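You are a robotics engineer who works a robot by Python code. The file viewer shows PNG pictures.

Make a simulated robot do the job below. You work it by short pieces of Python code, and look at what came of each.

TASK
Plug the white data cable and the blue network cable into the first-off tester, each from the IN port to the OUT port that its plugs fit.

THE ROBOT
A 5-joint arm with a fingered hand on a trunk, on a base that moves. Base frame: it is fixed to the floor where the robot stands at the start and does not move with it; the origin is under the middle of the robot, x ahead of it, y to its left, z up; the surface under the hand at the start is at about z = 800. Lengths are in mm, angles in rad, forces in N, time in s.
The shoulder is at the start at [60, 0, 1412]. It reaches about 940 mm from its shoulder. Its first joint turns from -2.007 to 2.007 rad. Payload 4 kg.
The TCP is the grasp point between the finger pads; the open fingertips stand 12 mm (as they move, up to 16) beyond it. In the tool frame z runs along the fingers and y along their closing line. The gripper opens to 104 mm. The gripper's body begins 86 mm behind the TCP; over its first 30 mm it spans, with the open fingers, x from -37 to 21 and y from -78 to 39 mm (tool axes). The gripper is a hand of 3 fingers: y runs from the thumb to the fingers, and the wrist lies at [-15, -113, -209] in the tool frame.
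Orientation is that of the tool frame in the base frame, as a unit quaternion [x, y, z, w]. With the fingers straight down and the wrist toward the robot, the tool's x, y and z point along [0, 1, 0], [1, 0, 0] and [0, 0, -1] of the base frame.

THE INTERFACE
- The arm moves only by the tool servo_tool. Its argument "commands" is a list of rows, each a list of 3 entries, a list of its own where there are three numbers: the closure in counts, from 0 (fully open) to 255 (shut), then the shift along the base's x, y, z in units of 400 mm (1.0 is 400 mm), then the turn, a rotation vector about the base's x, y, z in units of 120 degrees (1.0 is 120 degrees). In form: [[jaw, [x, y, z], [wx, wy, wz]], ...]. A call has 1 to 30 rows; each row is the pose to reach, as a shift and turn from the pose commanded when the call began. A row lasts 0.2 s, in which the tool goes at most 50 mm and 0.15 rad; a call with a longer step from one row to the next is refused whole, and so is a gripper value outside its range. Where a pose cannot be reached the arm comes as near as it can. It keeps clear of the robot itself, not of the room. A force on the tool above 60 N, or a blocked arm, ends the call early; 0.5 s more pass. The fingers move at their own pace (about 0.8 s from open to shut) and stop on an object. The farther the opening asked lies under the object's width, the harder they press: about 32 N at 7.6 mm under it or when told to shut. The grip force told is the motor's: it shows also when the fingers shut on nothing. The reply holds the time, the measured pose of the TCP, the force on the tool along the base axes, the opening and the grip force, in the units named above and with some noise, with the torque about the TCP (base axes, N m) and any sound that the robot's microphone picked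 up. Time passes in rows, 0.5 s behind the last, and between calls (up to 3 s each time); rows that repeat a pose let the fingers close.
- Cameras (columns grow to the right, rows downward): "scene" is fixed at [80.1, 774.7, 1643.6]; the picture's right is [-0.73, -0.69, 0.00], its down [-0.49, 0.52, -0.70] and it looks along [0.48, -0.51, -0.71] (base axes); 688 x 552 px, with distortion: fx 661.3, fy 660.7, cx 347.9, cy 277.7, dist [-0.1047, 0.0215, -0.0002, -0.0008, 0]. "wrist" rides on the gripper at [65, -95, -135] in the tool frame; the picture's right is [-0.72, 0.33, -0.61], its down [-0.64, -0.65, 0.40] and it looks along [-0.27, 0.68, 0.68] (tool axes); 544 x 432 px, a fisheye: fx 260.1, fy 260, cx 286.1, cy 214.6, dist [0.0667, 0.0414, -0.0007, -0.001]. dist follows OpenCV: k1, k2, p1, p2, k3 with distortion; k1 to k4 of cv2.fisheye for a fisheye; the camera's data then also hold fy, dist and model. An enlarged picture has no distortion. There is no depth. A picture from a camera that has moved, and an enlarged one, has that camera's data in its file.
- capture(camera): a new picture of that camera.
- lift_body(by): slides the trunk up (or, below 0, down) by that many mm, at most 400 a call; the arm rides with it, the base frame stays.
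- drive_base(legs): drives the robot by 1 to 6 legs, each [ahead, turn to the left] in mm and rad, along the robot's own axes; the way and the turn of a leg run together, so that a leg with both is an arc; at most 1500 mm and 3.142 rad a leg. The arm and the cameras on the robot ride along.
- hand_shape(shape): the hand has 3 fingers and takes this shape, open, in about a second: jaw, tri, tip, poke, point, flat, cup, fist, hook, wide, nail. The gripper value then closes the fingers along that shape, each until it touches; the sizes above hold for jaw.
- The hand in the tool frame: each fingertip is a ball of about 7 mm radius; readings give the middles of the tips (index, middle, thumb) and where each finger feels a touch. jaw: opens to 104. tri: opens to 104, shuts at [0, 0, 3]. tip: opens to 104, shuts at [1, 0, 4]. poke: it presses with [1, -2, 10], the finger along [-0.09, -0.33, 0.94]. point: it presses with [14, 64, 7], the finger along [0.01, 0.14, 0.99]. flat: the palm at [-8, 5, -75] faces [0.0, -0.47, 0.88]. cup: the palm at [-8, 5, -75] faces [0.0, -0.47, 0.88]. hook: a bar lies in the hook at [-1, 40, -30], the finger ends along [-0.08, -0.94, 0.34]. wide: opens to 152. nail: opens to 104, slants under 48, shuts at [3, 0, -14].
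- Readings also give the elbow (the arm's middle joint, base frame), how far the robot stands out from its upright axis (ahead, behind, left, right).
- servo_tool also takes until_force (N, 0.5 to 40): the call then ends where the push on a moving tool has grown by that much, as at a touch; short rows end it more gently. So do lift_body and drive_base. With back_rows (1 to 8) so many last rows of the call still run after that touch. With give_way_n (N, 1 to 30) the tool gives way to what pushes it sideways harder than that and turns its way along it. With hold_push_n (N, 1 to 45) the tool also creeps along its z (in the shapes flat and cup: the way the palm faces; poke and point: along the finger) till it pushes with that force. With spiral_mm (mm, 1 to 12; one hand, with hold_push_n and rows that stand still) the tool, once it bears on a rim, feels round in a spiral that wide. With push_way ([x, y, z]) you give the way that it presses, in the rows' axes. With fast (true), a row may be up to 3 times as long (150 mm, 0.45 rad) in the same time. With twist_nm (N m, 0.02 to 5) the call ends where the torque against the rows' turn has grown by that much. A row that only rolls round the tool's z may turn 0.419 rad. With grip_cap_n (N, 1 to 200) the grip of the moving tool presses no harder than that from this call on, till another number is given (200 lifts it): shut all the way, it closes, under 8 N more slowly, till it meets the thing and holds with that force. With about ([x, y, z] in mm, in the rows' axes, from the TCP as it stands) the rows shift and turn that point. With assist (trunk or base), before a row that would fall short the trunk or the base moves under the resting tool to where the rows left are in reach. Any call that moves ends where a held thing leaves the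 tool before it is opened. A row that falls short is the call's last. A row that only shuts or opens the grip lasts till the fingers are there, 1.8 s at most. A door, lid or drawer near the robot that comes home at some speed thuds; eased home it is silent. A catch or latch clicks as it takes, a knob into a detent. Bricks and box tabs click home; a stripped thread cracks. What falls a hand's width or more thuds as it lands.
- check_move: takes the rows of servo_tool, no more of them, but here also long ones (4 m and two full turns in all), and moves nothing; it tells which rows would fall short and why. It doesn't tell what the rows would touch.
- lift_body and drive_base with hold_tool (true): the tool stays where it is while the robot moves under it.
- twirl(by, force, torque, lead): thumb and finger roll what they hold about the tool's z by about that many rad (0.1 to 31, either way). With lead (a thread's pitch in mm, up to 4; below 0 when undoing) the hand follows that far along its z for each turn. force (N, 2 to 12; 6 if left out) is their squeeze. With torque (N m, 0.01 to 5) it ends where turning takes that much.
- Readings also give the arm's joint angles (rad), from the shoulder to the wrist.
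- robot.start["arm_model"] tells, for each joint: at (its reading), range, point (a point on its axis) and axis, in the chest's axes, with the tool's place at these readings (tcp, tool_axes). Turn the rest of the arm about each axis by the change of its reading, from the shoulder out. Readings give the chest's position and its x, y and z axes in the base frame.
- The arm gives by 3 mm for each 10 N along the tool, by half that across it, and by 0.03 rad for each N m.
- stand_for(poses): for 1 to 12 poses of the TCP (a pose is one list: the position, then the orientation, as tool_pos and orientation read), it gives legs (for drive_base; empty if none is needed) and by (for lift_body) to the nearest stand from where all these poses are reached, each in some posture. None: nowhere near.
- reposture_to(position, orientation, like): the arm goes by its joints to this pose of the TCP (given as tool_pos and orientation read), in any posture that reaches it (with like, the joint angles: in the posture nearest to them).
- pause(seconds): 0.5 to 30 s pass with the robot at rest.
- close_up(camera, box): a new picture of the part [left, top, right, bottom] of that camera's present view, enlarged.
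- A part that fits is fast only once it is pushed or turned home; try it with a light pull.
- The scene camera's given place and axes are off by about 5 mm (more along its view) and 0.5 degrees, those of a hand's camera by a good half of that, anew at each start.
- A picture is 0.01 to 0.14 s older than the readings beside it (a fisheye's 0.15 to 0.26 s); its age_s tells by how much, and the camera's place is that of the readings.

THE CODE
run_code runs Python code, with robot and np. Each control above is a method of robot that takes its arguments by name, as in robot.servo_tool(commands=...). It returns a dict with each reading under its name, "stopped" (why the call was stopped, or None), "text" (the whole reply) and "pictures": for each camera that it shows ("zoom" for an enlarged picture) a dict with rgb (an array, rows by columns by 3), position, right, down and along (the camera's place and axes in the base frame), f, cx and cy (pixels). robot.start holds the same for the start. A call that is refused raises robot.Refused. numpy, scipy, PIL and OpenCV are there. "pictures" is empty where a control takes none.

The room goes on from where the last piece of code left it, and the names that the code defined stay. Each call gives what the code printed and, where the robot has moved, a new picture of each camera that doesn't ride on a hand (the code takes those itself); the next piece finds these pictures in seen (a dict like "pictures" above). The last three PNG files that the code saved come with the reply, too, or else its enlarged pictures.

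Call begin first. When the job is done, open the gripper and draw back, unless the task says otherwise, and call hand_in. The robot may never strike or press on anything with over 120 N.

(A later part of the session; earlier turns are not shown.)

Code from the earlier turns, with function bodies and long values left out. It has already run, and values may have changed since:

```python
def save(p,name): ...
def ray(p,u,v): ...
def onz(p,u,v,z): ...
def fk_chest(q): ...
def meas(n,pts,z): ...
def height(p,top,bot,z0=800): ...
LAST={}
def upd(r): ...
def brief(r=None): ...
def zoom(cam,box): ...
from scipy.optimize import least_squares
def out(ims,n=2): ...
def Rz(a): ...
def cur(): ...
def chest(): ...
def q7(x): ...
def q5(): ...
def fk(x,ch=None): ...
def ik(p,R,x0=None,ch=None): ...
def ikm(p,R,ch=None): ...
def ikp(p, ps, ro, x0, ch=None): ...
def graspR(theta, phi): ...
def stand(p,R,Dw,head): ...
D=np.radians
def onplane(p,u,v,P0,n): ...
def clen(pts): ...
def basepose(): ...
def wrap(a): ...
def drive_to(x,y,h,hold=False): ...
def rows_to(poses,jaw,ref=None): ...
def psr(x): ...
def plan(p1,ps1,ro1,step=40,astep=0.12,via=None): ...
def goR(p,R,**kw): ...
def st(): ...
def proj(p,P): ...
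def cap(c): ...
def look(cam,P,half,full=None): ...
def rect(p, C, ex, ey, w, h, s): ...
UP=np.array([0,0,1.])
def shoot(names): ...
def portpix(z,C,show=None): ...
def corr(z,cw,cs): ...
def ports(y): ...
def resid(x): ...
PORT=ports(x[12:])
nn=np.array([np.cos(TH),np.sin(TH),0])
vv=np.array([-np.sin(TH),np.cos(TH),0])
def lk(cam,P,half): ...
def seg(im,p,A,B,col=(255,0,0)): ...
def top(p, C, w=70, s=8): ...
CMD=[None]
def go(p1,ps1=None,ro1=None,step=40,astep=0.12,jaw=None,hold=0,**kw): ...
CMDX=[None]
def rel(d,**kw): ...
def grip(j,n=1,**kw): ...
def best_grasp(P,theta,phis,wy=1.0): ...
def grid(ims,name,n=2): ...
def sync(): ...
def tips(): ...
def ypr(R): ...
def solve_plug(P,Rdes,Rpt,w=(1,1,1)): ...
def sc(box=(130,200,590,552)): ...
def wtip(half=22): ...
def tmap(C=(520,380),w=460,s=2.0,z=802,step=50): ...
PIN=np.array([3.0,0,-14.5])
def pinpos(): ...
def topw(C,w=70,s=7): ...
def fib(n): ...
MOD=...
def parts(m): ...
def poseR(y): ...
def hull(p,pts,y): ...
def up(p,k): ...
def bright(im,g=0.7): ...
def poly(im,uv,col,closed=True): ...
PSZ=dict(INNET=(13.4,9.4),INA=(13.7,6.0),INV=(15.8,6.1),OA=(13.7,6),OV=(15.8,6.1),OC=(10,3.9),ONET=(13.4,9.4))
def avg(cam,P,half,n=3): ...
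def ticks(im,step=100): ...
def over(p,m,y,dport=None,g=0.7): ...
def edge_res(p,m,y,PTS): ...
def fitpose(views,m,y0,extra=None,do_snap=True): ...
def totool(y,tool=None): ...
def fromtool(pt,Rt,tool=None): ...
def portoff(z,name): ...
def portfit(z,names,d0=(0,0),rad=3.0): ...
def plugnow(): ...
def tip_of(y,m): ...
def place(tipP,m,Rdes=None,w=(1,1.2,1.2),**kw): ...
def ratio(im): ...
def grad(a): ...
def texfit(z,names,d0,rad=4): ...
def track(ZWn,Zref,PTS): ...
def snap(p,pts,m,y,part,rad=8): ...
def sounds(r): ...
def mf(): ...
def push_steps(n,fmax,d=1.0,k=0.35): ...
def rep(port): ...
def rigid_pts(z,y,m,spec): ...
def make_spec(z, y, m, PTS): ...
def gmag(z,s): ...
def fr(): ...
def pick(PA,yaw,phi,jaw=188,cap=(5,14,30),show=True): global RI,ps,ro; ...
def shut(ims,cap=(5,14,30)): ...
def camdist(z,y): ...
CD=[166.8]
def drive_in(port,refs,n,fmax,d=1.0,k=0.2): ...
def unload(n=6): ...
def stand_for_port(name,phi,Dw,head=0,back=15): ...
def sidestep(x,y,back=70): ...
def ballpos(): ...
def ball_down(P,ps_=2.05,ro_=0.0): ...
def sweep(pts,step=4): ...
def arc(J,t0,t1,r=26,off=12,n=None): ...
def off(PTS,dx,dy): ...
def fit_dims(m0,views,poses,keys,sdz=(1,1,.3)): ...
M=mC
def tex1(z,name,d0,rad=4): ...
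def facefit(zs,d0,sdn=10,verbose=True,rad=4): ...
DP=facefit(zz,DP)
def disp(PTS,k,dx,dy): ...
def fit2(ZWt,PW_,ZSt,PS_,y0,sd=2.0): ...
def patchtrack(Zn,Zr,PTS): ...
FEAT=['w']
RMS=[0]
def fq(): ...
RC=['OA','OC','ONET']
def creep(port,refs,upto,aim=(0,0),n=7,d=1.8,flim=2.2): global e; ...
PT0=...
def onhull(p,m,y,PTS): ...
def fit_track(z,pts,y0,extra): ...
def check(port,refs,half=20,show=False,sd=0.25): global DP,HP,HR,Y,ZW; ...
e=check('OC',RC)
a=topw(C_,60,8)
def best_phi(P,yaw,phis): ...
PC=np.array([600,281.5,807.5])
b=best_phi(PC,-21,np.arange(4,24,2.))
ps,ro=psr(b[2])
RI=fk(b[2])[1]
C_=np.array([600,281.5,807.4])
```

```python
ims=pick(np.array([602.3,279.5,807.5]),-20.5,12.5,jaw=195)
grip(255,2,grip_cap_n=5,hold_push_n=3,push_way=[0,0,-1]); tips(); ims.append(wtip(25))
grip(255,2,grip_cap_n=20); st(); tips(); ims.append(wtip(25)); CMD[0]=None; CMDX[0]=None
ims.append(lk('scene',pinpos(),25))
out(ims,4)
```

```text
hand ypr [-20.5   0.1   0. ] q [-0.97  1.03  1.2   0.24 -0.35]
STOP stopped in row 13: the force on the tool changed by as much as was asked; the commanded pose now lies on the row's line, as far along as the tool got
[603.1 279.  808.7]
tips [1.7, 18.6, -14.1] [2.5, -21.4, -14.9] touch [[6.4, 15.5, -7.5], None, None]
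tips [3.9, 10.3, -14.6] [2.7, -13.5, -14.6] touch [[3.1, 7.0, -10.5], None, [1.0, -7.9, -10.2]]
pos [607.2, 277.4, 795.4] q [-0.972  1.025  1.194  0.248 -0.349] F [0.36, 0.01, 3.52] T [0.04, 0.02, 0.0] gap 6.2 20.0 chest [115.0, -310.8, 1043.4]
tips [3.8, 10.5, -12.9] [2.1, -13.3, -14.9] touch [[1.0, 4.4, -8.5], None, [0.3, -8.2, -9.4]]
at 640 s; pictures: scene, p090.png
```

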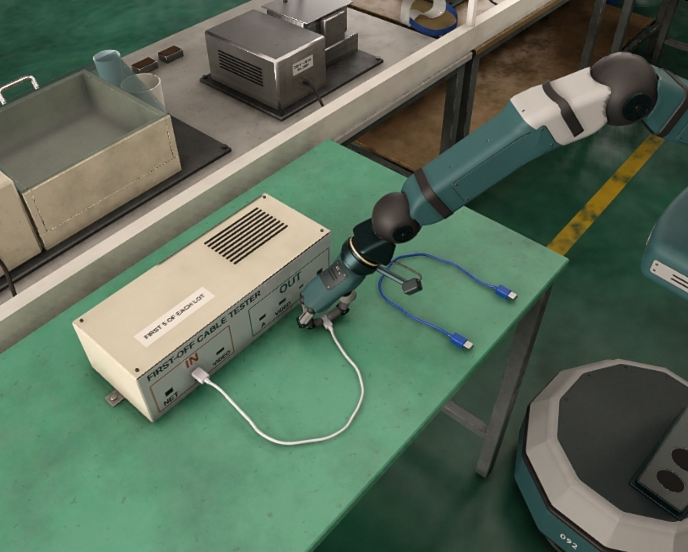

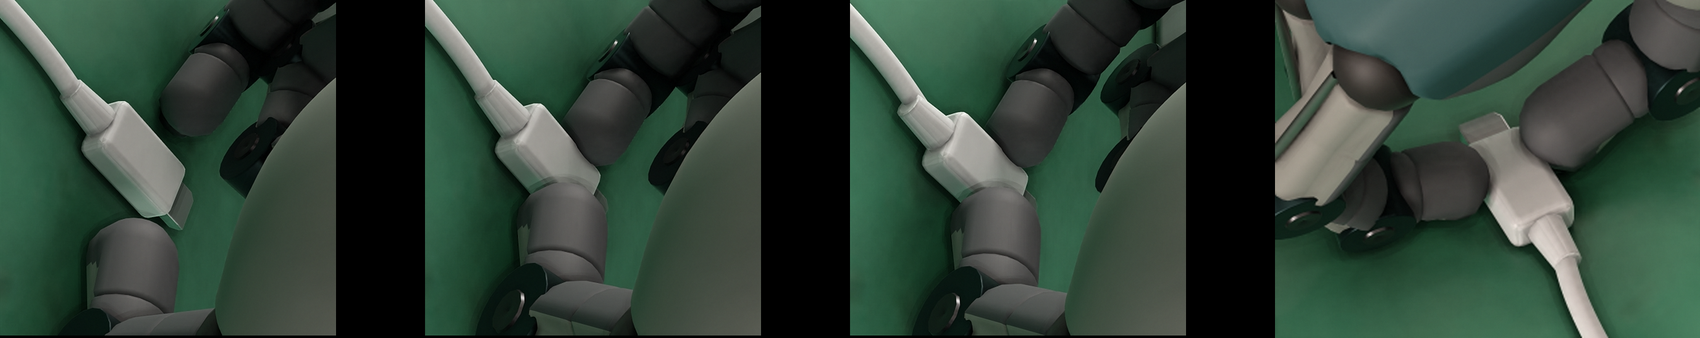

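```python
def level_pose(P,phi,pt=None):
    pt=PIN if pt is None else pt
    def f(y):
        R=graspR(y[0],D(phi)); x_,e_,er=ik(np.array(P)-R@pt,R); return er
    yaw=least_squares(f,[np.arctan2(cur()[1][1,1],cur()[1][0,1])-np.pi/2],diff_step=1e-3,x_scale=.01).x[0]
    R=graspR(yaw,D(phi)); x_,e_,er=ik(np.array(P)-R@pt,R); return x_,R,np.degrees(yaw),er
P0=pinpos(); ims=[]
for ph in [24,35,46,55]:
    Pk=P0+np.array([-7.7*(np.sin(D(ph))-np.sin(D(12.5))),0,0.2])
    x_,R,yaw,er=level_pose(Pk,ph); print(ph,round(yaw,1),er.round(1),(Pk-R@PIN+R@[65,-95,-135]).round())
    go(Pk-R@PIN,*psr(x_),step=2,astep=0.04,until_force=6); st(); tips(); print(pinpos().round(1)); ims.append(wtip(22))
    if LAST['stopped']: break
out(ims,4)
```

```text
24 -7.2 [-0.  0.  0.] [483. 199. 894.]
pos [610.6, 278.7, 796.6] q [-0.986  1.     1.274  0.113 -0.639] F [-1.8, -1.3, 6.0] T [0.05, 0.07, -0.04] gap 6.0 20.1 chest [114.9, -311.0, 1043.4]
tips [4.1, 9.4, -12.7] [3.9, -13.0, -15.1] touch [[2.1, 5.5, -8.7], None, [1.2, -8.2, -10.1]]
[602.  279.8 808.6]
35 2.4 [0. 0. 0.] [483. 180. 872.]
pos [610.4, 279.8, 799.8] q [-0.997  0.974  1.382 -0.072 -0.859] F [0.1, 0.3, 2.9] T [0.03, 0.09, 0.0] gap 6.0 19.7 chest [115.2, -310.7, 1043.3]
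tips [4.1, 9.4, -12.7] [3.9, -13.0, -15.1] touch [[1.0, 3.9, -10.4], None, [-0.1, -8.2, -10.1]]
[599.6 279.4 810. ]
46 9.3 [0. 0. 0.] [485. 165. 848.]
pos [610.8, 280.5, 802.1] q [-1.005  0.967  1.473 -0.276 -1.044] F [-1.8, 1.8, 5.4] T [-0.04, 0.09, -0.06] gap 6.1 20.0 chest [114.9, -310.7, 1043.4]
tips [4.1, 9.4, -12.7] [3.9, -13.0, -15.5] touch [[2.1, 4.8, -10.4], None, [3.1, -8.7, -10.1]]
[598.5 278.5 810.1]
55 13.3 [ 0. -0.  0.] [488. 156. 827.]
pos [611.6, 281.0, 802.7] q [-1.011  0.981  1.532 -0.466 -1.173] F [-1.1, 0.6, 3.8] T [-0.03, 0.09, -0.01] gap 6.1 20.2 chest [115.0, -310.8, 1043.3]
tips [4.1, 9.4, -12.7] [3.0, -12.9, -14.4] touch [[2.0, 5.2, -10.5], None, [1.9, -7.1, -11.5]]
[598.4 277.9 808.6]
at 648 s; pictures: scene, p091.png
```

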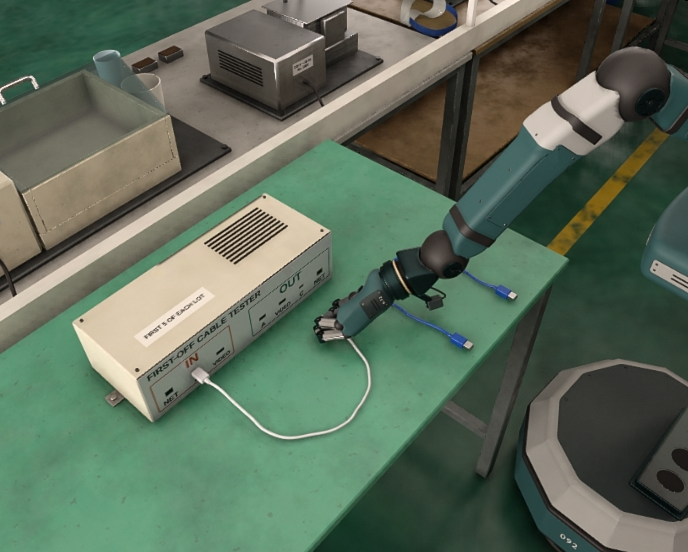

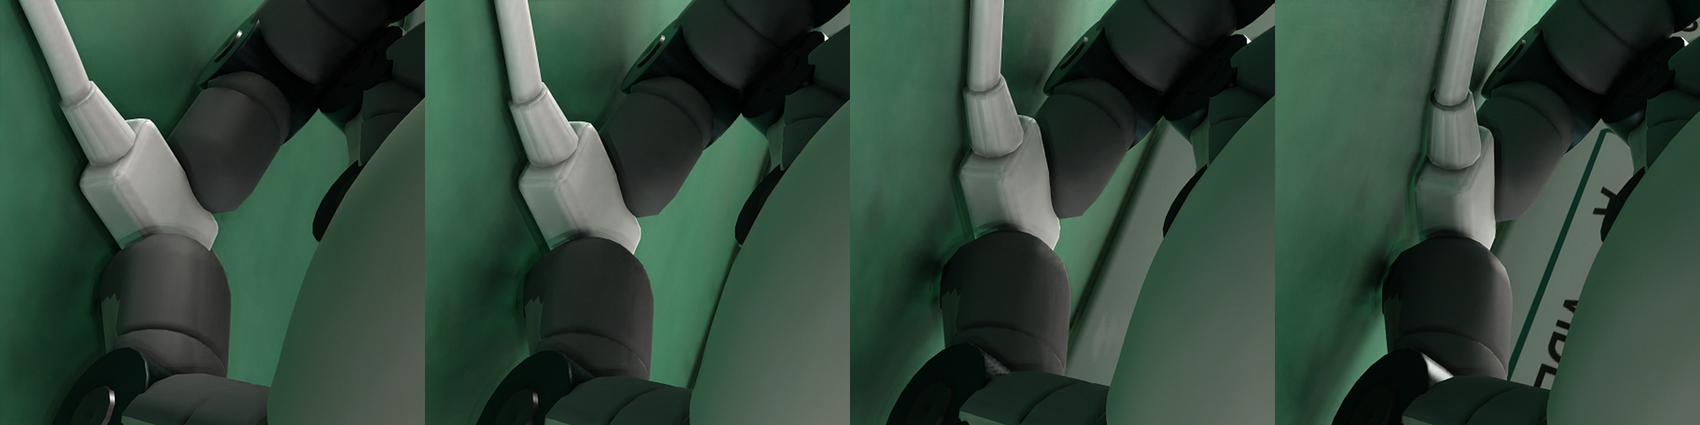

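```python
import inspect
print(M,MOD,PSZ,DP,CD,PIN,FEAT,RC,e)
print({k:np.array(v).tolist() for k,v in PT0.items()})
```

```text
{'L': np.float64(21.852079202460683), 'W': np.float64(12.502016364816592), 'H': np.float64(7.416639416844128), 'r': np.float64(1.8069998613702654), 'sl': np.float64(6.573877922696655), 'sw': 8.3, 'sh': 2.5, 'ch': 0.7, 'vl': np.float64(8.927038294721479), 'v0': np.float64(3.4629615998943732), 'v1': np.float64(2.569694018547427)} {'A': {'L': 23.7, 'W': 15.75, 'H': 7.95, 'r': 1.3, 'sl': 9.3, 'sw': 12, 'sh': 4.5, 'ch': 1.2, 'vl': 9.2, 'v0': 3.3, 'v1': 2.55}, 'C': {'L': 21.8, 'W': 12.3, 'H': 6.9, 'r': 1.3, 'sl': 6.5, 'sw': 8.3, 'sh': 2.5, 'ch': 0.7, 'vl': 9, 'v0': 2.8, 'v1': 2.1}, 'N': {'L': 23.7, 'W': 15.3, 'H': 12, 'r': 1.3, 'sl': 13.3, 'sw': 11.7, 'sh': 8, 'ch': 1.3, 'vl': 9, 'v0': 3.5, 'v1': 2.8}} {'INNET': (13.4, 9.4), 'INA': (13.7, 6.0), 'INV': (15.8, 6.1), 'OA': (13.7, 6), 'OV': (15.8, 6.1), 'OC': (10, 3.9), 'ONET': (13.4, 9.4)} [1.12155911 0.83065377 0.93455281] [165.3] [  3.    0.  -14.5] ['w'] ['OA', 'OC', 'ONET'] [-1.1862146   0.86617694  9.9323639 ]
{'body': [[232.5, 437.0], [217.5, 460.0], [204.0, 505.0], [212.5, 537.5], [222.5, 572.5], [230.0, 602.5], [382.5, 328.5], [400.0, 333.0], [417.5, 338.5], [442.5, 370.0], [477.5, 545.0], [483.5, 580.0], [489.0, 607.5]], 'sleeve': [[228.0, 285.0], [234.5, 345.0], [241.5, 405.0], [352.5, 272.5], [370.0, 322.5], [386.5, 370.0], [267.5, 454.0], [310.0, 461.5], [355.0, 450.0], [385.0, 427.5], [232.0, 259.0]]}
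at 648 s; pictures: none, as the robot has not moved
```

```python
st(); tips()
CMD[0]=None; CMDX[0]=None
r=rel([0,0,14],step=4,hold=2); st(); tips()
ZW=up(avg('wrist',pinpos()+2*nn,20,3),2)
zs=lk('scene',pinpos(),30)
out([ticks(bright(ZW['rgb'],0.7))],1)
out([zs['rgb']],1)
print(ZW['rgb'].shape)
```

```text
pos [611.6, 281.0, 802.7] q [-1.011  0.981  1.532 -0.466 -1.173] F [-1.1, 0.6, 3.8] T [-0.03, 0.09, -0.01] gap 6.1 20.2 chest [115.0, -310.8, 1043.3]
tips [4.1, 9.4, -12.7] [3.0, -12.9, -14.4] touch [[2.0, 5.2, -10.5], None, [1.9, -7.1, -11.5]]
pos [612.8, 281.5, 814.9] q [-1.011  0.953  1.546 -0.452 -1.175] F [0.1, -0.06, 0.11] T [0.02, -0.03, 0.02] gap 6.0 9.0 chest [115.4, -310.5, 1043.3]
tips [3.4, 8.8, -12.6] [1.9, -13.4, -15.4] touch [[2.6, 4.2, -13.1], None, [1.9, -8.5, -14.1]]
(1088, 1088, 3)
at 649 s; pictures: scene, p092.png, p093.png
```

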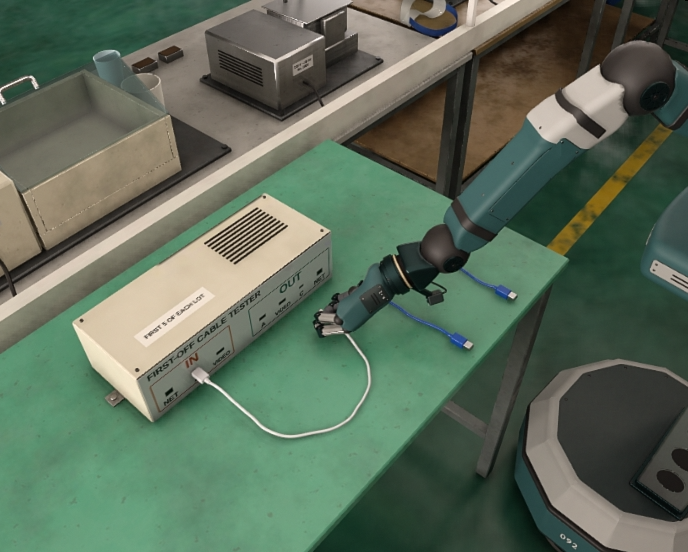

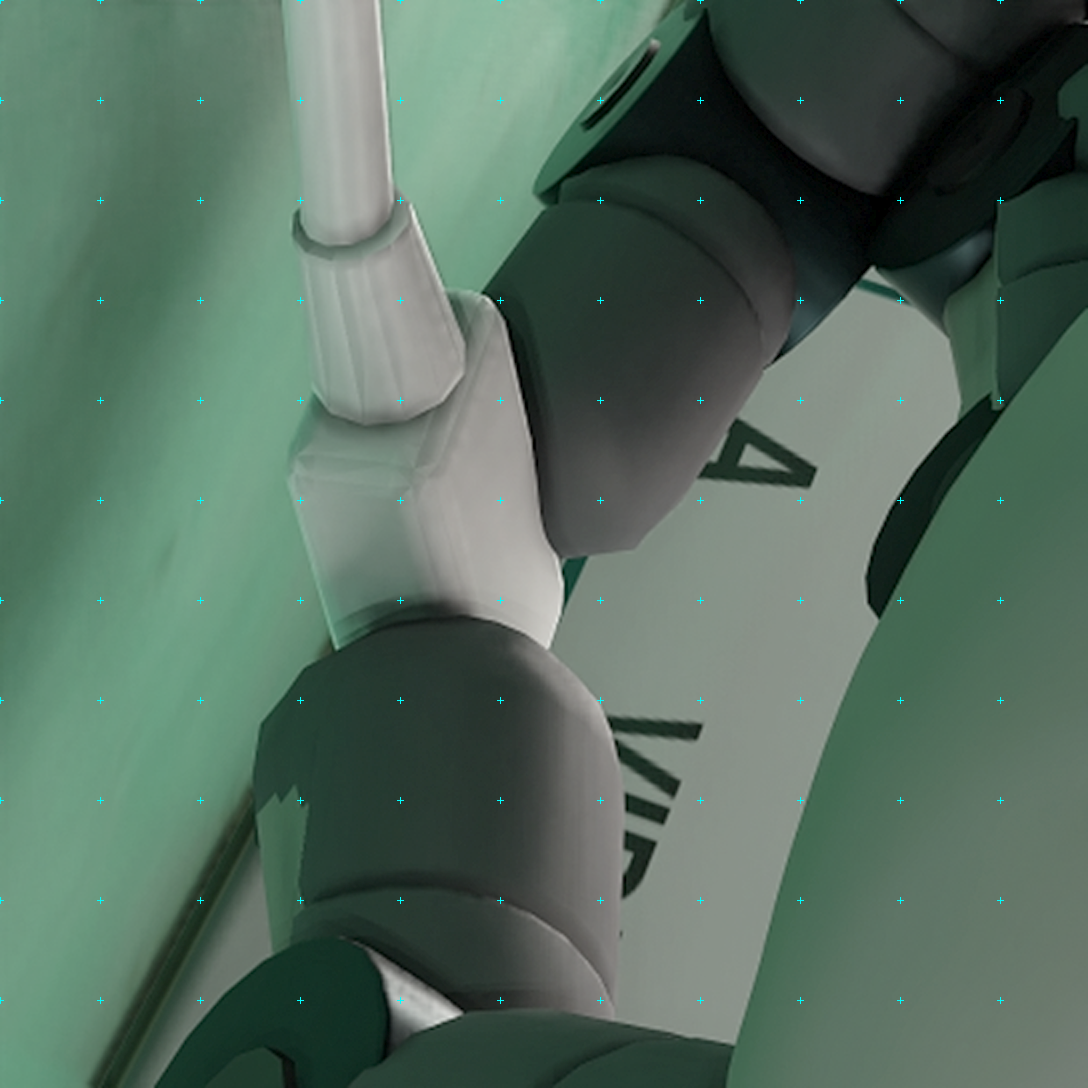

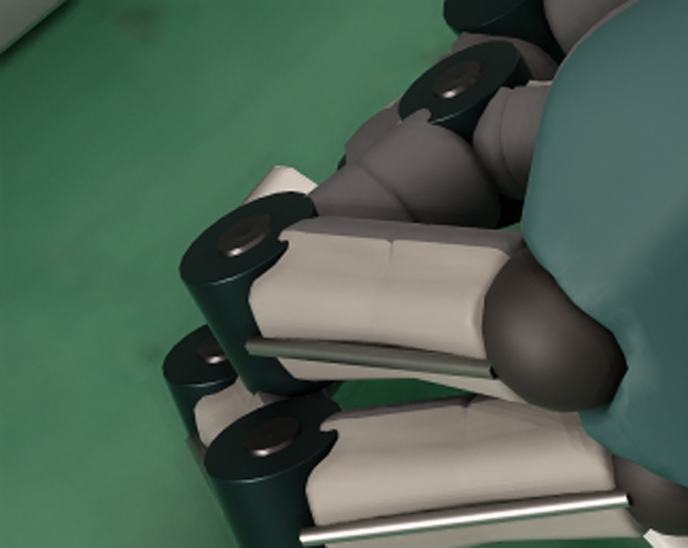

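```python
PT0={'body':[(308,412),(295,443),(291,485),(303,530),(316,580),(330,632),(456,289),(478,291),(497,308),(512,350),(523,400),(563,585),(558,610),(552,635)],
'sleeve':[(296,245),(304,315),(311,378),(338,418),(372,424),(415,416),(450,393),(458,335),(440,282),(420,225)]}
HP=np.array([2.6,-1.5,-11.]); HR=graspR(0,D(52)).T
y0=plugnow(); print(y0.round(1))
Y=fitpose([(ZW,PT0)],M,y0); print('camdist',camdist(ZW,Y))
HP,HR=totool(Y); print(HP.round(2),ypr(HR@graspR(0,D(52))))
out([over(ZW,M,Y,None)],1)
ZW0=ZW
```

```text
[602.9 277.6 819.1  13.3  -3.1  -0.2]
pose [601.94 279.16 818.3   10.03 -14.82  -1.46] sd [0.88 1.02 0.24 0.59 0.29 1.11] rms 0.05
camdist 165.25921828818588
[  3.56   0.2  -11.06] [  0.3 -11.7   3.7]
at 649 s; pictures: p094.png
```

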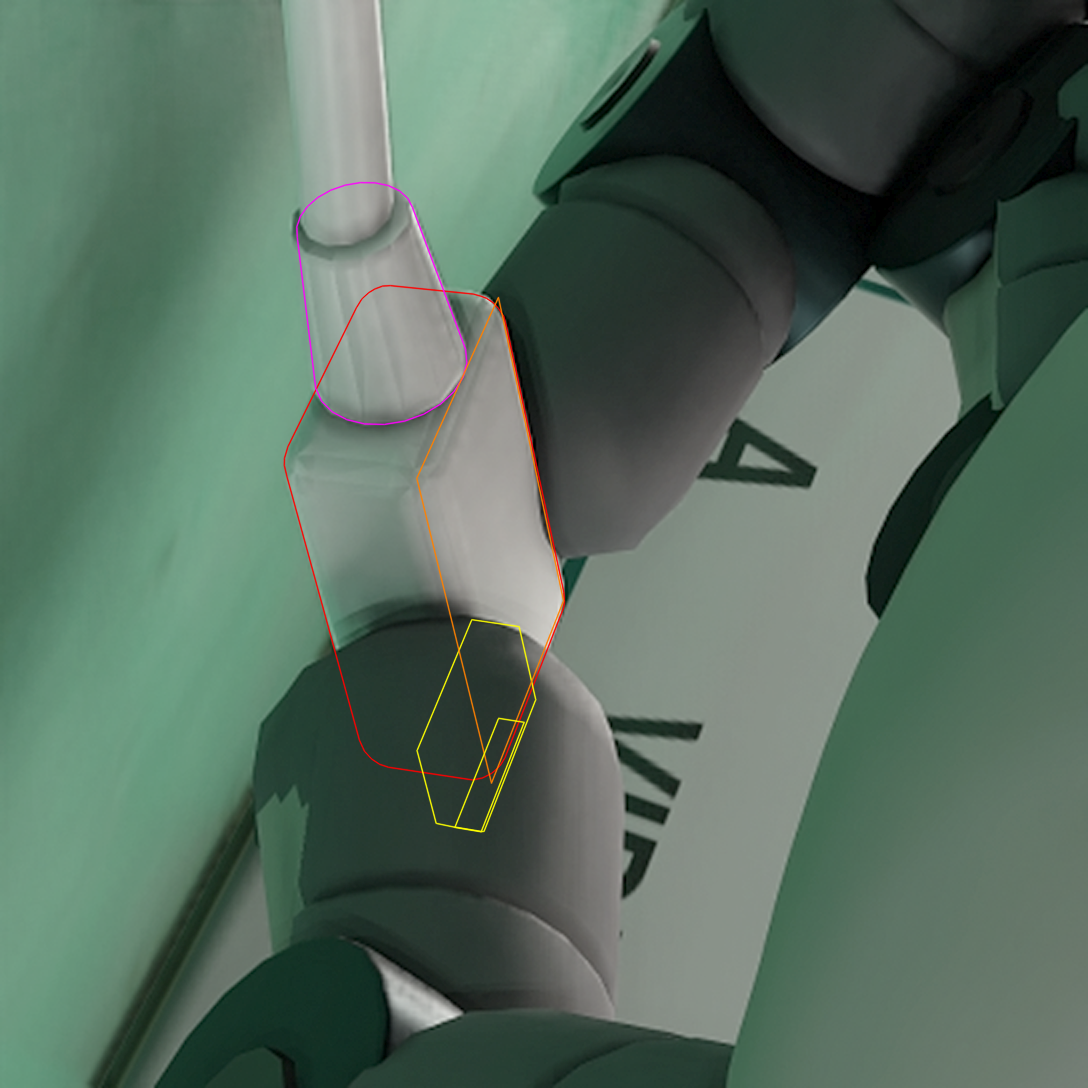

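```python
CD[0]=165.3
e=check('OC',RC); st(); tips()
zs=up(avg('scene',tip_of(Y,M),14,3),2)
e=check('OC',RC)
out([over(zs,M,Y,None,1.0),ticks(zs['rgb'])],2)
print(HP.round(2),ypr(HR@graspR(0,D(40))))
```

```text
t 649 rms 0.05 dn 3.1 tip: depth -45.60 left 11.16 up -18.13 | at mouth left 17.59 up -5.93 | yaw err 8.0 pitch -14.8 roll -1.4
pos [612.8, 281.5, 814.9] q [-1.011  0.953  1.546 -0.452 -1.175] F [0.1, -0.06, 0.11] T [0.02, -0.03, 0.02] gap 6.0 9.0 chest [115.4, -310.5, 1043.3]
tips [3.4, 8.8, -12.6] [1.9, -13.4, -15.4] touch [[2.6, 4.2, -13.1], None, [1.9, -8.5, -14.1]]
t 649 rms 0.05 dn 3.2 tip: depth -45.65 left 11.14 up -18.13 | at mouth left 17.59 up -5.93 | yaw err 8.1 pitch -14.8 roll -1.4
[  3.55   0.22 -11.03] [1.1 0.3 3.6]
at 649 s; pictures: p095.png
```

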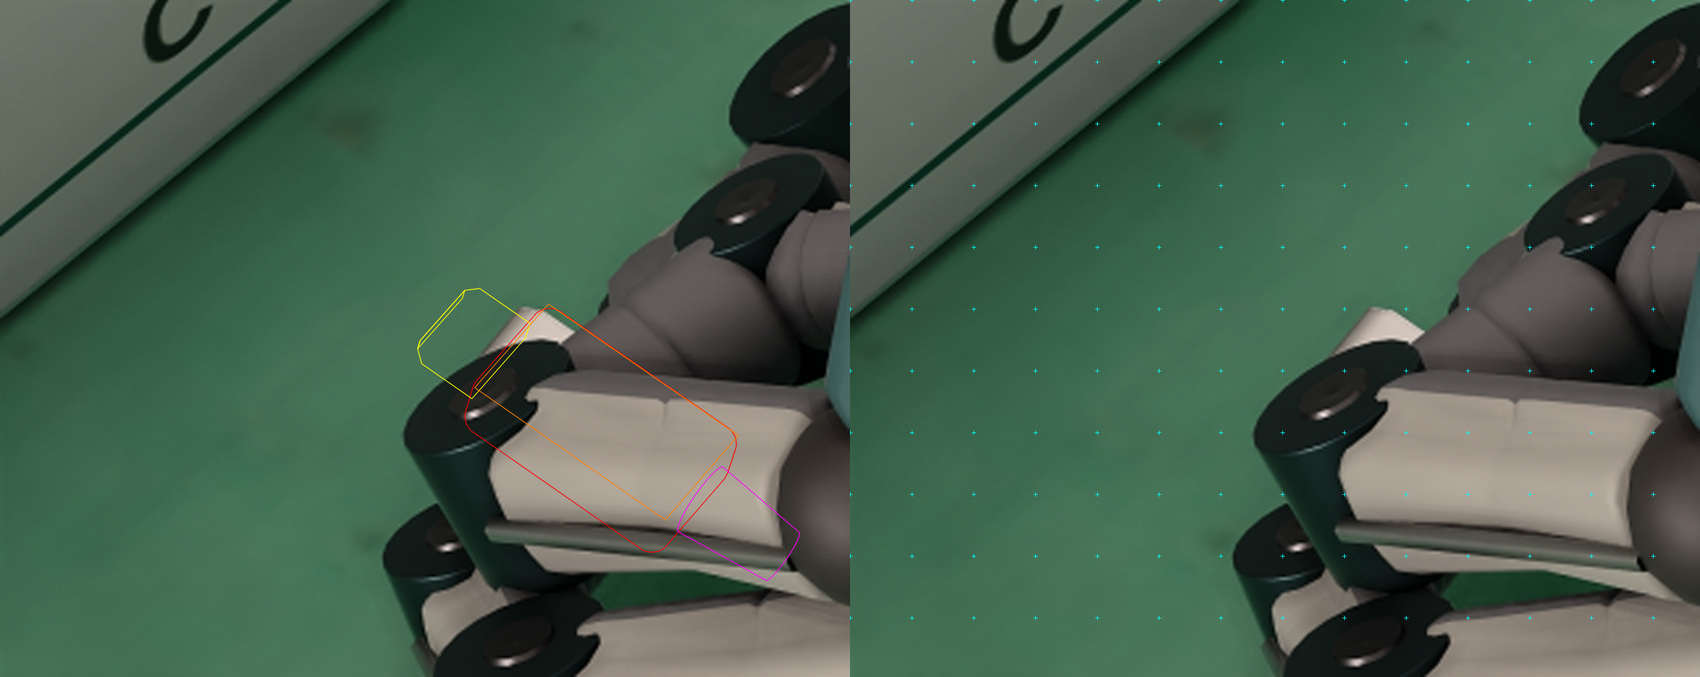

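```python
ZS_tip=zs; Y_s=Y.copy()
DP=2*nn+0.7*vv
sync()
r=place(PORT['OC']+DP-22*nn+2*UP,M,step=8,astep=0.06,hold=2); st(); tips()
e=check('OC',RC,show=True)
print(HP.round(2),ypr(HR@graspR(0,D(40))))
zs=up(avg('scene',tip_of(Y,M),20,2),1)
out([over(ZW,M,Y,DP),over(zs,M,Y,None,1.0)],2)
```

```text
plug ypr [ 0.8 -0.7 -0.8] q [-0.97  0.91  1.43 -0.14 -0.95]
pos [633.5, 271.8, 836.3] q [-0.97   0.909  1.436 -0.147 -0.955] F [0.07, 0.16, -0.13] T [0.03, 0.0, -0.02] gap 6.0 9.0 chest [115.4, -310.5, 1043.3]
tips [3.4, 8.8, -12.6] [1.9, -13.4, -15.4] touch [[3.2, 3.3, -12.4], None, [1.4, -8.3, -14.2]]
 face dn 2.00 dv -0.46 dz 0.44 [('OA', 2144), ('OC', 1570), ('ONET', 4588)] [-0.    0.33  0.01 -0.   -0.01 -0.24]
t 651 rms 0.06 dn 2.0 tip: depth -23.74 left -0.44 up 2.19 | at mouth left -0.25 up 3.34 | yaw err 0.5 pitch -2.8 roll -1.6
[  4.56  -1.05 -11.95] [-0.6 -1.3  3.4]
at 651 s; pictures: scene, p096.png
```

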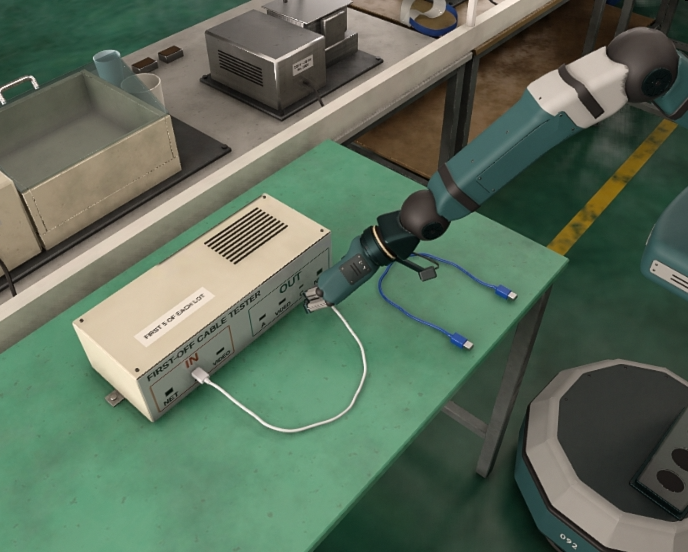

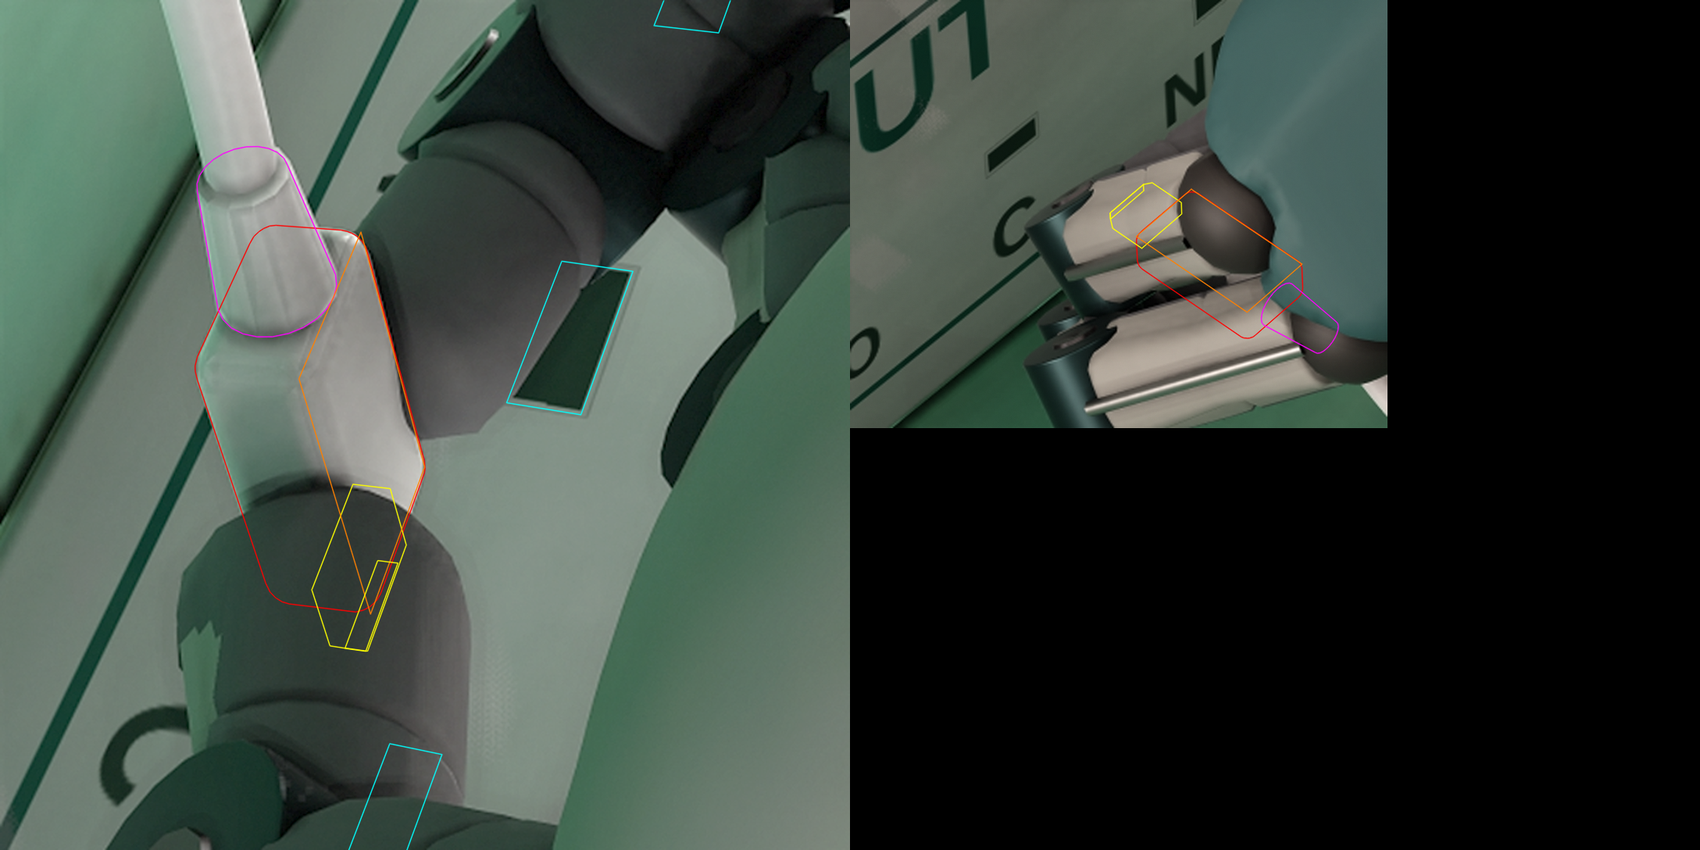

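```python
e=check('OC',RC); print(camdist(ZW,Y),HP.round(2))
r=place(PORT['OC']+DP-7*nn+6*UP,M,step=5,astep=0.05,hold=2); st()
e=check('OC',RC); print(camdist(ZW,Y),HP.round(2))
LOG=[]
for k in range(12):
    lat=(0-e@vv)*vv+(6-e[2])*UP
    r=rel((1.5 if e@nn<-4.5 else 0.8)*nn+0.5*np.clip(lat,-1,1)*(e@nn<-3),step=1.0,hold=3); F=np.array(LAST.get('mean force',LAST['contact_force'])); print('  F along %.2f left %.2f up %.2f'%(-F@nn,F@vv,F[2]),LAST['tool_pos']); e=check('OC',RC)
    LOG.append((F,e.copy(),cur()[0]))
    if np.linalg.norm(F)>0.7 or e@nn>4 or RMS[0]>0.15: break
tips()
zs=up(avg('scene',tip_of(Y,M),20,2),1)
out([over(ZW,M,Y,DP),over(zs,M,Y,None,1.0)],2)
```

```text
t 651 rms 0.06 dn 2.0 tip: depth -23.75 left -0.43 up 2.19 | at mouth left -0.24 up 3.34 | yaw err 0.5 pitch -2.8 roll -1.6
165.20447286404362 [  4.56  -1.05 -11.95]
plug ypr [ 0.2 -1.1 -1.3] q [-0.95  0.93  1.36 -0.09 -0.92]
pos [648.4, 273.1, 841.4] q [-0.953  0.927  1.375 -0.099 -0.925] F [0.04, 0.13, 0.04] T [-0.01, -0.02, 0.0] gap 6.2 8.6 chest [115.3, -310.5, 1043.3]
t 652 rms 0.05 dn 1.8 tip: depth -7.75 left -0.51 up 6.95 | at mouth left -0.81 up 7.17 | yaw err -2.2 pitch -1.6 roll -0.7
165.1965018617265 [  4.48   0.76 -10.82]
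  F along -0.15 left 0.42 up -0.28 [651.5, 271.7, 840.8]
t 654 rms 0.05 dn 1.5 tip: depth -6.51 left -0.46 up 5.45 | at mouth left -0.90 up 5.61 | yaw err -3.8 pitch -1.4 roll 1.6
  F along -0.36 left -0.00 up -0.10 [653.0, 274.4, 841.1]
t 655 rms 0.05 dn 2.2 tip: depth -4.68 left -0.00 up 5.81 | at mouth left -0.33 up 5.94 | yaw err -4.0 pitch -1.6 roll 1.5
  F along 0.10 left -0.05 up -0.37 [654.0, 273.1, 839.8]
t 656 rms 0.05 dn 2.1 tip: depth -2.67 left 0.26 up 6.16 | at mouth left 0.15 up 6.26 | yaw err -2.4 pitch -2.2 roll -1.5
  F along 0.20 left -0.11 up -0.17 [655.3, 272.3, 840.5]
t 657 rms 0.05 dn 2.5 tip: depth -1.75 left 0.04 up 5.80 | at mouth left -0.02 up 5.86 | yaw err -2.0 pitch -2.1 roll -1.4
  F along -0.00 left 0.30 up 0.06 [655.4, 273.3, 839.9]
t 658 rms 0.05 dn 3.4 tip: depth -1.21 left 0.70 up 5.62 | at mouth left 0.65 up 5.67 | yaw err -2.5 pitch -2.2 roll -1.5
  F along -0.10 left -0.25 up -0.10 [655.4, 273.3, 839.8]
t 659 rms 0.05 dn 3.5 tip: depth -1.40 left 0.70 up 5.48 | at mouth left 0.63 up 5.53 | yaw err -2.8 pitch -1.9 roll -0.1
  F along 0.19 left 0.13 up 0.06 [658.0, 273.7, 841.0]
t 660 rms 0.04 dn 2.6 tip: depth 0.90 left 0.28 up 6.84 | at mouth left 0.33 up 6.81 | yaw err -2.9 pitch -2.0 roll -0.3
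  F along -0.29 left 0.18 up -0.32 [657.9, 273.7, 841.0]
t 661 rms 0.04 dn 2.5 tip: depth 0.85 left 0.28 up 6.81 | at mouth left 0.33 up 6.78 | yaw err -2.9 pitch -2.0 roll -0.4
  F along -0.04 left 0.04 up 0.08 [659.2, 272.5, 840.4]
t 662 rms 0.06 dn 0.9 tip: depth 1.64 left -0.24 up 6.55 | at mouth left -0.15 up 6.50 | yaw err -3.2 pitch -1.9 roll -0.3
  F along 1.52 left 0.11 up -0.06 [658.8, 273.2, 840.7]
t 664 rms 0.08 dn 2.9 tip: depth 1.88 left 0.50 up 6.20 | at mouth left 0.61 up 6.19 | yaw err -3.2 pitch -0.3 roll 1.0
tips [2.9, 8.5, -14.0] [3.4, -12.1, -15.9] touch [[3.3, 4.6, -13.8], None, [2.0, -7.9, -14.0]]
at 664 s; pictures: scene, p097.png
```

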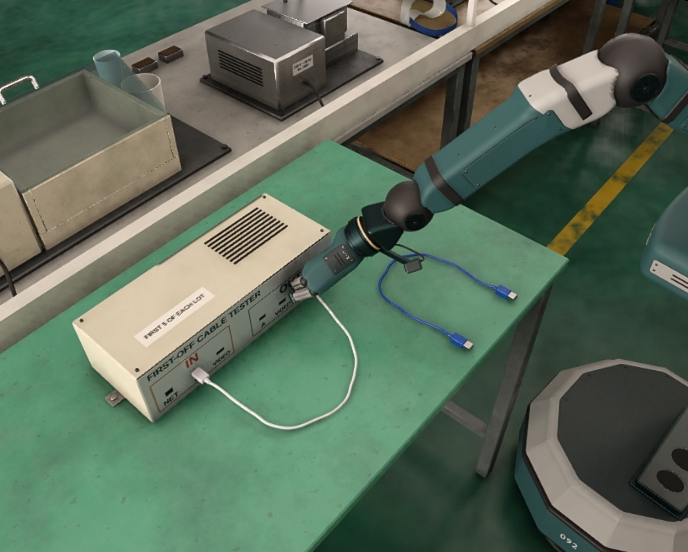

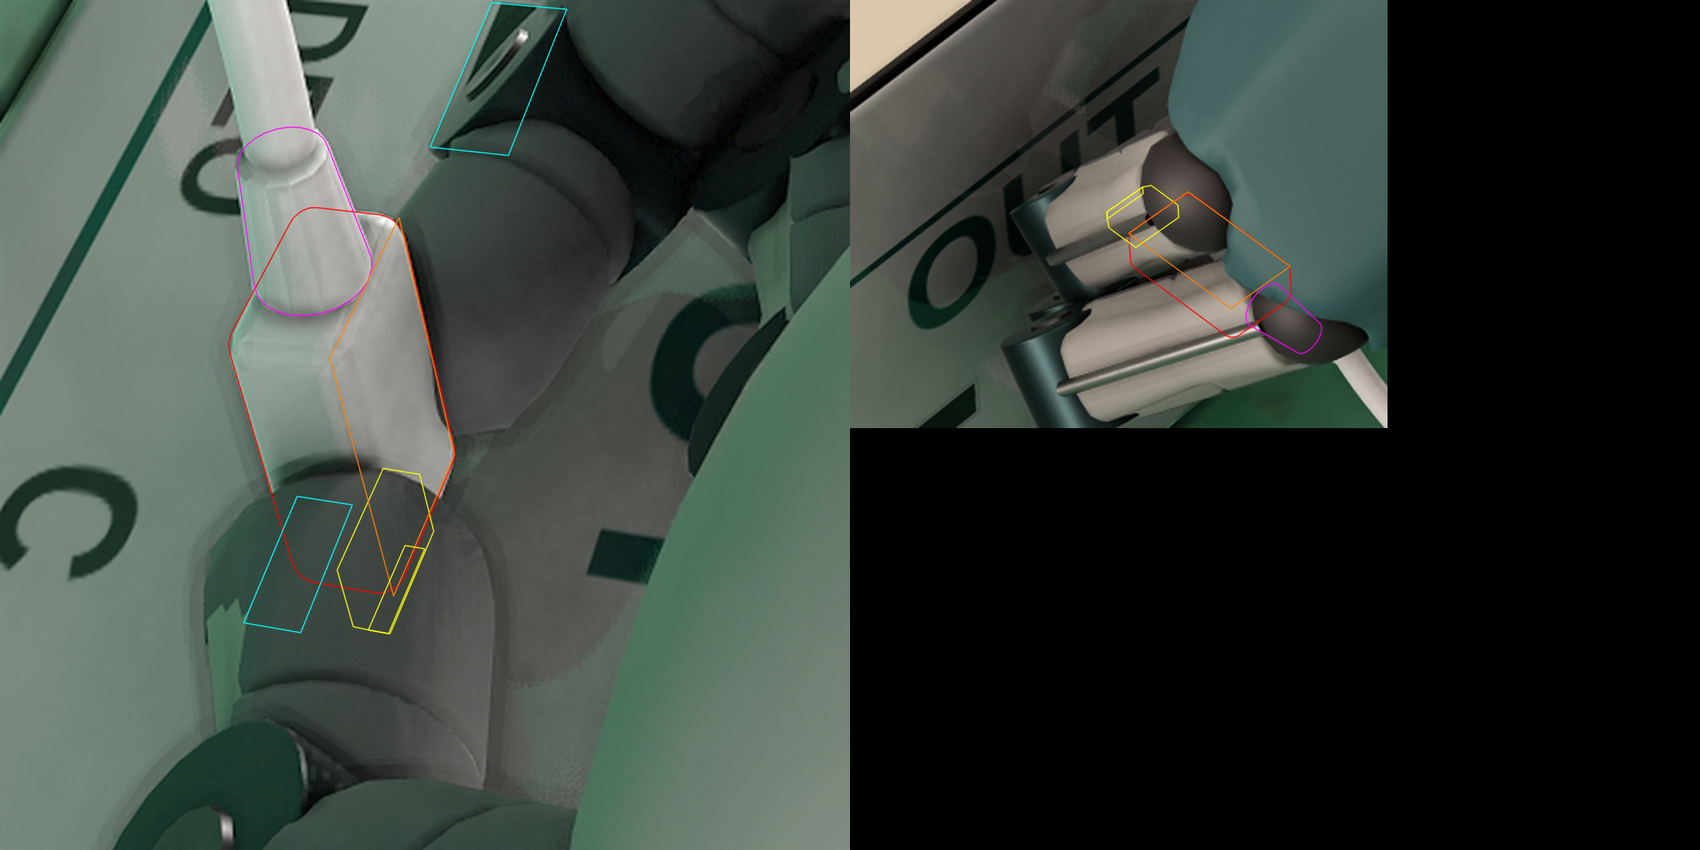

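```python
ray=(Y[:3]-ZW['position']); ray/=np.linalg.norm(ray); print(ray@nn,ray@vv,ray[2])
CD[0]=165.3-1.75/(ray@nn); print(CD)
rel(-4*nn,step=1.5,hold=2)
HP0=HP.copy()
e=check('OC',RC); e=check('OC',RC); print(camdist(ZW,Y),HP.round(2),ypr(HR@graspR(0,D(40))))
r=place(PORT['OC']+DP-5*nn,M,step=3,astep=0.03,hold=3); st()
e=check('OC',RC,show=True); print(camdist(ZW,Y),HP.round(2))
out([over(ZW,M,Y,DP)],1)
```

```text
0.7499230878939631 0.5594523678409331 -0.35302749235825365
[np.float64(162.96642736001823)]
t 665 rms 0.04 dn 2.4 tip: depth -2.93 left -1.20 up 6.84 | at mouth left -1.38 up 6.91 | yaw err -3.6 pitch -1.4 roll -1.3
t 665 rms 0.05 dn 2.4 tip: depth -2.93 left -1.17 up 6.84 | at mouth left -1.35 up 6.91 | yaw err -3.5 pitch -1.4 roll -1.2
162.966414259165 [  6.63   0.26 -12.75] [ 0.7 -1.6  4.3]
plug ypr [-0.8 -1.8 -2.1] q [-0.95  0.96  1.34 -0.07 -0.94]
pos [655.7, 274.4, 833.9] q [-0.949  0.953  1.342 -0.08  -0.948] F [0.19, -0.05, -0.43] T [0.04, 0.01, 0.0] gap 6.0 9.4 chest [115.4, -310.5, 1043.3]
 face dn 3.52 dv 1.16 dz 0.52 [('OA', 2813), ('OC', 1786), ('ONET', 4511)] [ 0.02  0.07 -0.08  0.03  0.04 -0.14]
t 666 rms 0.05 dn 3.5 tip: depth -4.74 left -0.29 up 1.06 | at mouth left -0.49 up 1.25 | yaw err -2.4 pitch -2.2 roll -1.9
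162.95166997482056 [  5.06  -0.55 -14.12]
at 666 s; pictures: scene, p098.png
```

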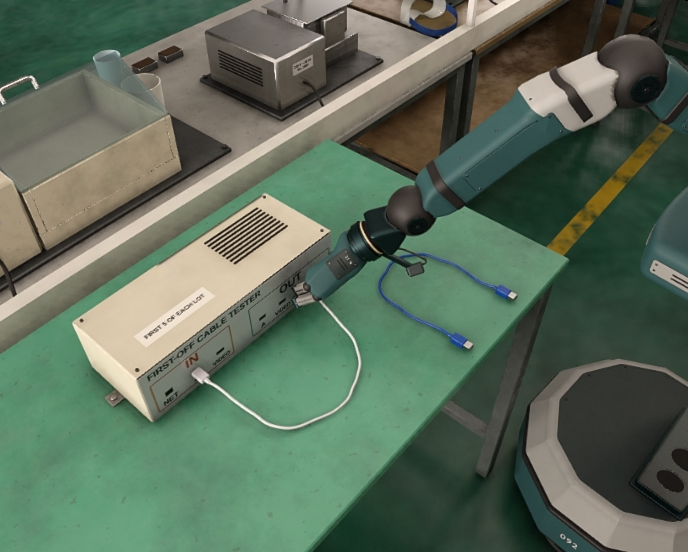

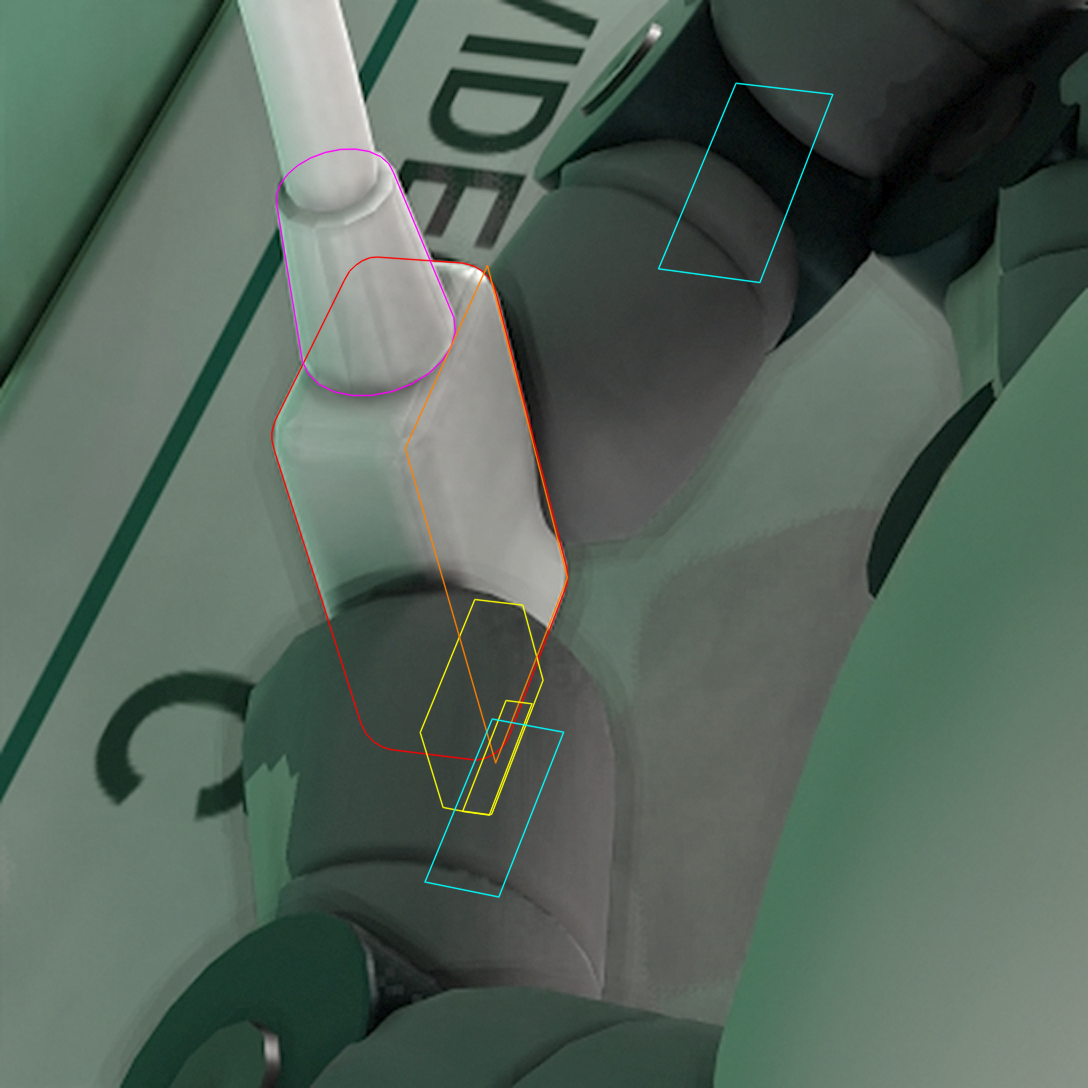

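```python
def creep2(port,refs,upto,aim=(0,0),n=10,d=1.2,flim=1.5,tol=0.45,wait=-1.2):
    global e
    for k in range(n):
        if RMS[0]>0.15 or abs(Y[4])>7: print('bad fit'); break
        lat=(aim[0]-e@vv)*vv+(aim[1]-e[2])*UP
        adv=min(d,wait-e@nn) if np.linalg.norm(lat)>tol and e@nn<0.3 else d
        r=rel(0.7*np.clip(lat,-2,2)*(e@nn<1.5)+max(adv,0)*nn,step=1.0,hold=3); F=np.array(LAST.get('mean force',LAST['contact_force'])); print('  F along %.1f left %.1f up %.1f'%(-F@nn,F@vv,F[2]),LAST['tool_pos'],sounds(r)); e=check(port,refs)
        if np.linalg.norm(F)>flim or e@nn>upto: break
creep2('OC',RC,2.5)
out([over(ZW,M,Y,DP)],1)
```

```text
F along -0.1 left -0.2 up -0.2 [656.0, 274.1, 832.9] []
t 668 rms 0.05 dn 1.0 tip: depth -2.80 left 0.16 up -0.84 | at mouth left 0.04 up -0.73 | yaw err -2.5 pitch -2.2 roll -2.0
  F along 0.0 left -0.2 up 0.1 [658.1, 273.4, 833.6] []
t 669 rms 0.05 dn 2.4 tip: depth -2.14 left -0.76 up -0.16 | at mouth left -0.85 up -0.07 | yaw err -2.5 pitch -2.3 roll -1.7
  F along 0.0 left 0.3 up -0.1 [657.8, 274.3, 835.3] []
t 670 rms 0.05 dn 2.0 tip: depth -1.19 left 0.54 up 0.35 | at mouth left 0.49 up 0.39 | yaw err -2.4 pitch -2.3 roll -2.1
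  F along 0.2 left 0.1 up 0.2 [657.8, 274.3, 835.2] []
t 671 rms 0.04 dn 2.1 tip: depth -1.20 left 0.40 up 0.33 | at mouth left 0.34 up 0.38 | yaw err -2.7 pitch -2.3 roll -2.0
  F along 0.7 left -0.0 up -0.4 [657.5, 273.9, 834.4] []
t 672 rms 0.04 dn 2.0 tip: depth -0.21 left 0.30 up -0.01 | at mouth left 0.30 up -0.01 | yaw err -0.8 pitch -1.0 roll -4.1
  F along 0.6 left 0.0 up -0.2 [657.9, 274.0, 834.5] []
t 674 rms 0.04 dn 2.4 tip: depth -0.41 left 0.43 up 0.10 | at mouth left 0.42 up 0.10 | yaw err -1.0 pitch -0.5 roll -4.1
  F along 2.1 left 1.0 up 0.7 [659.8, 273.1, 834.7] []
t 675 rms 0.03 dn 3.3 tip: depth 1.19 left -0.98 up 0.21 | at mouth left -0.91 up 0.14 | yaw err -3.2 pitch -3.4 roll -0.3
at 675 s; pictures: scene, p099.png
```

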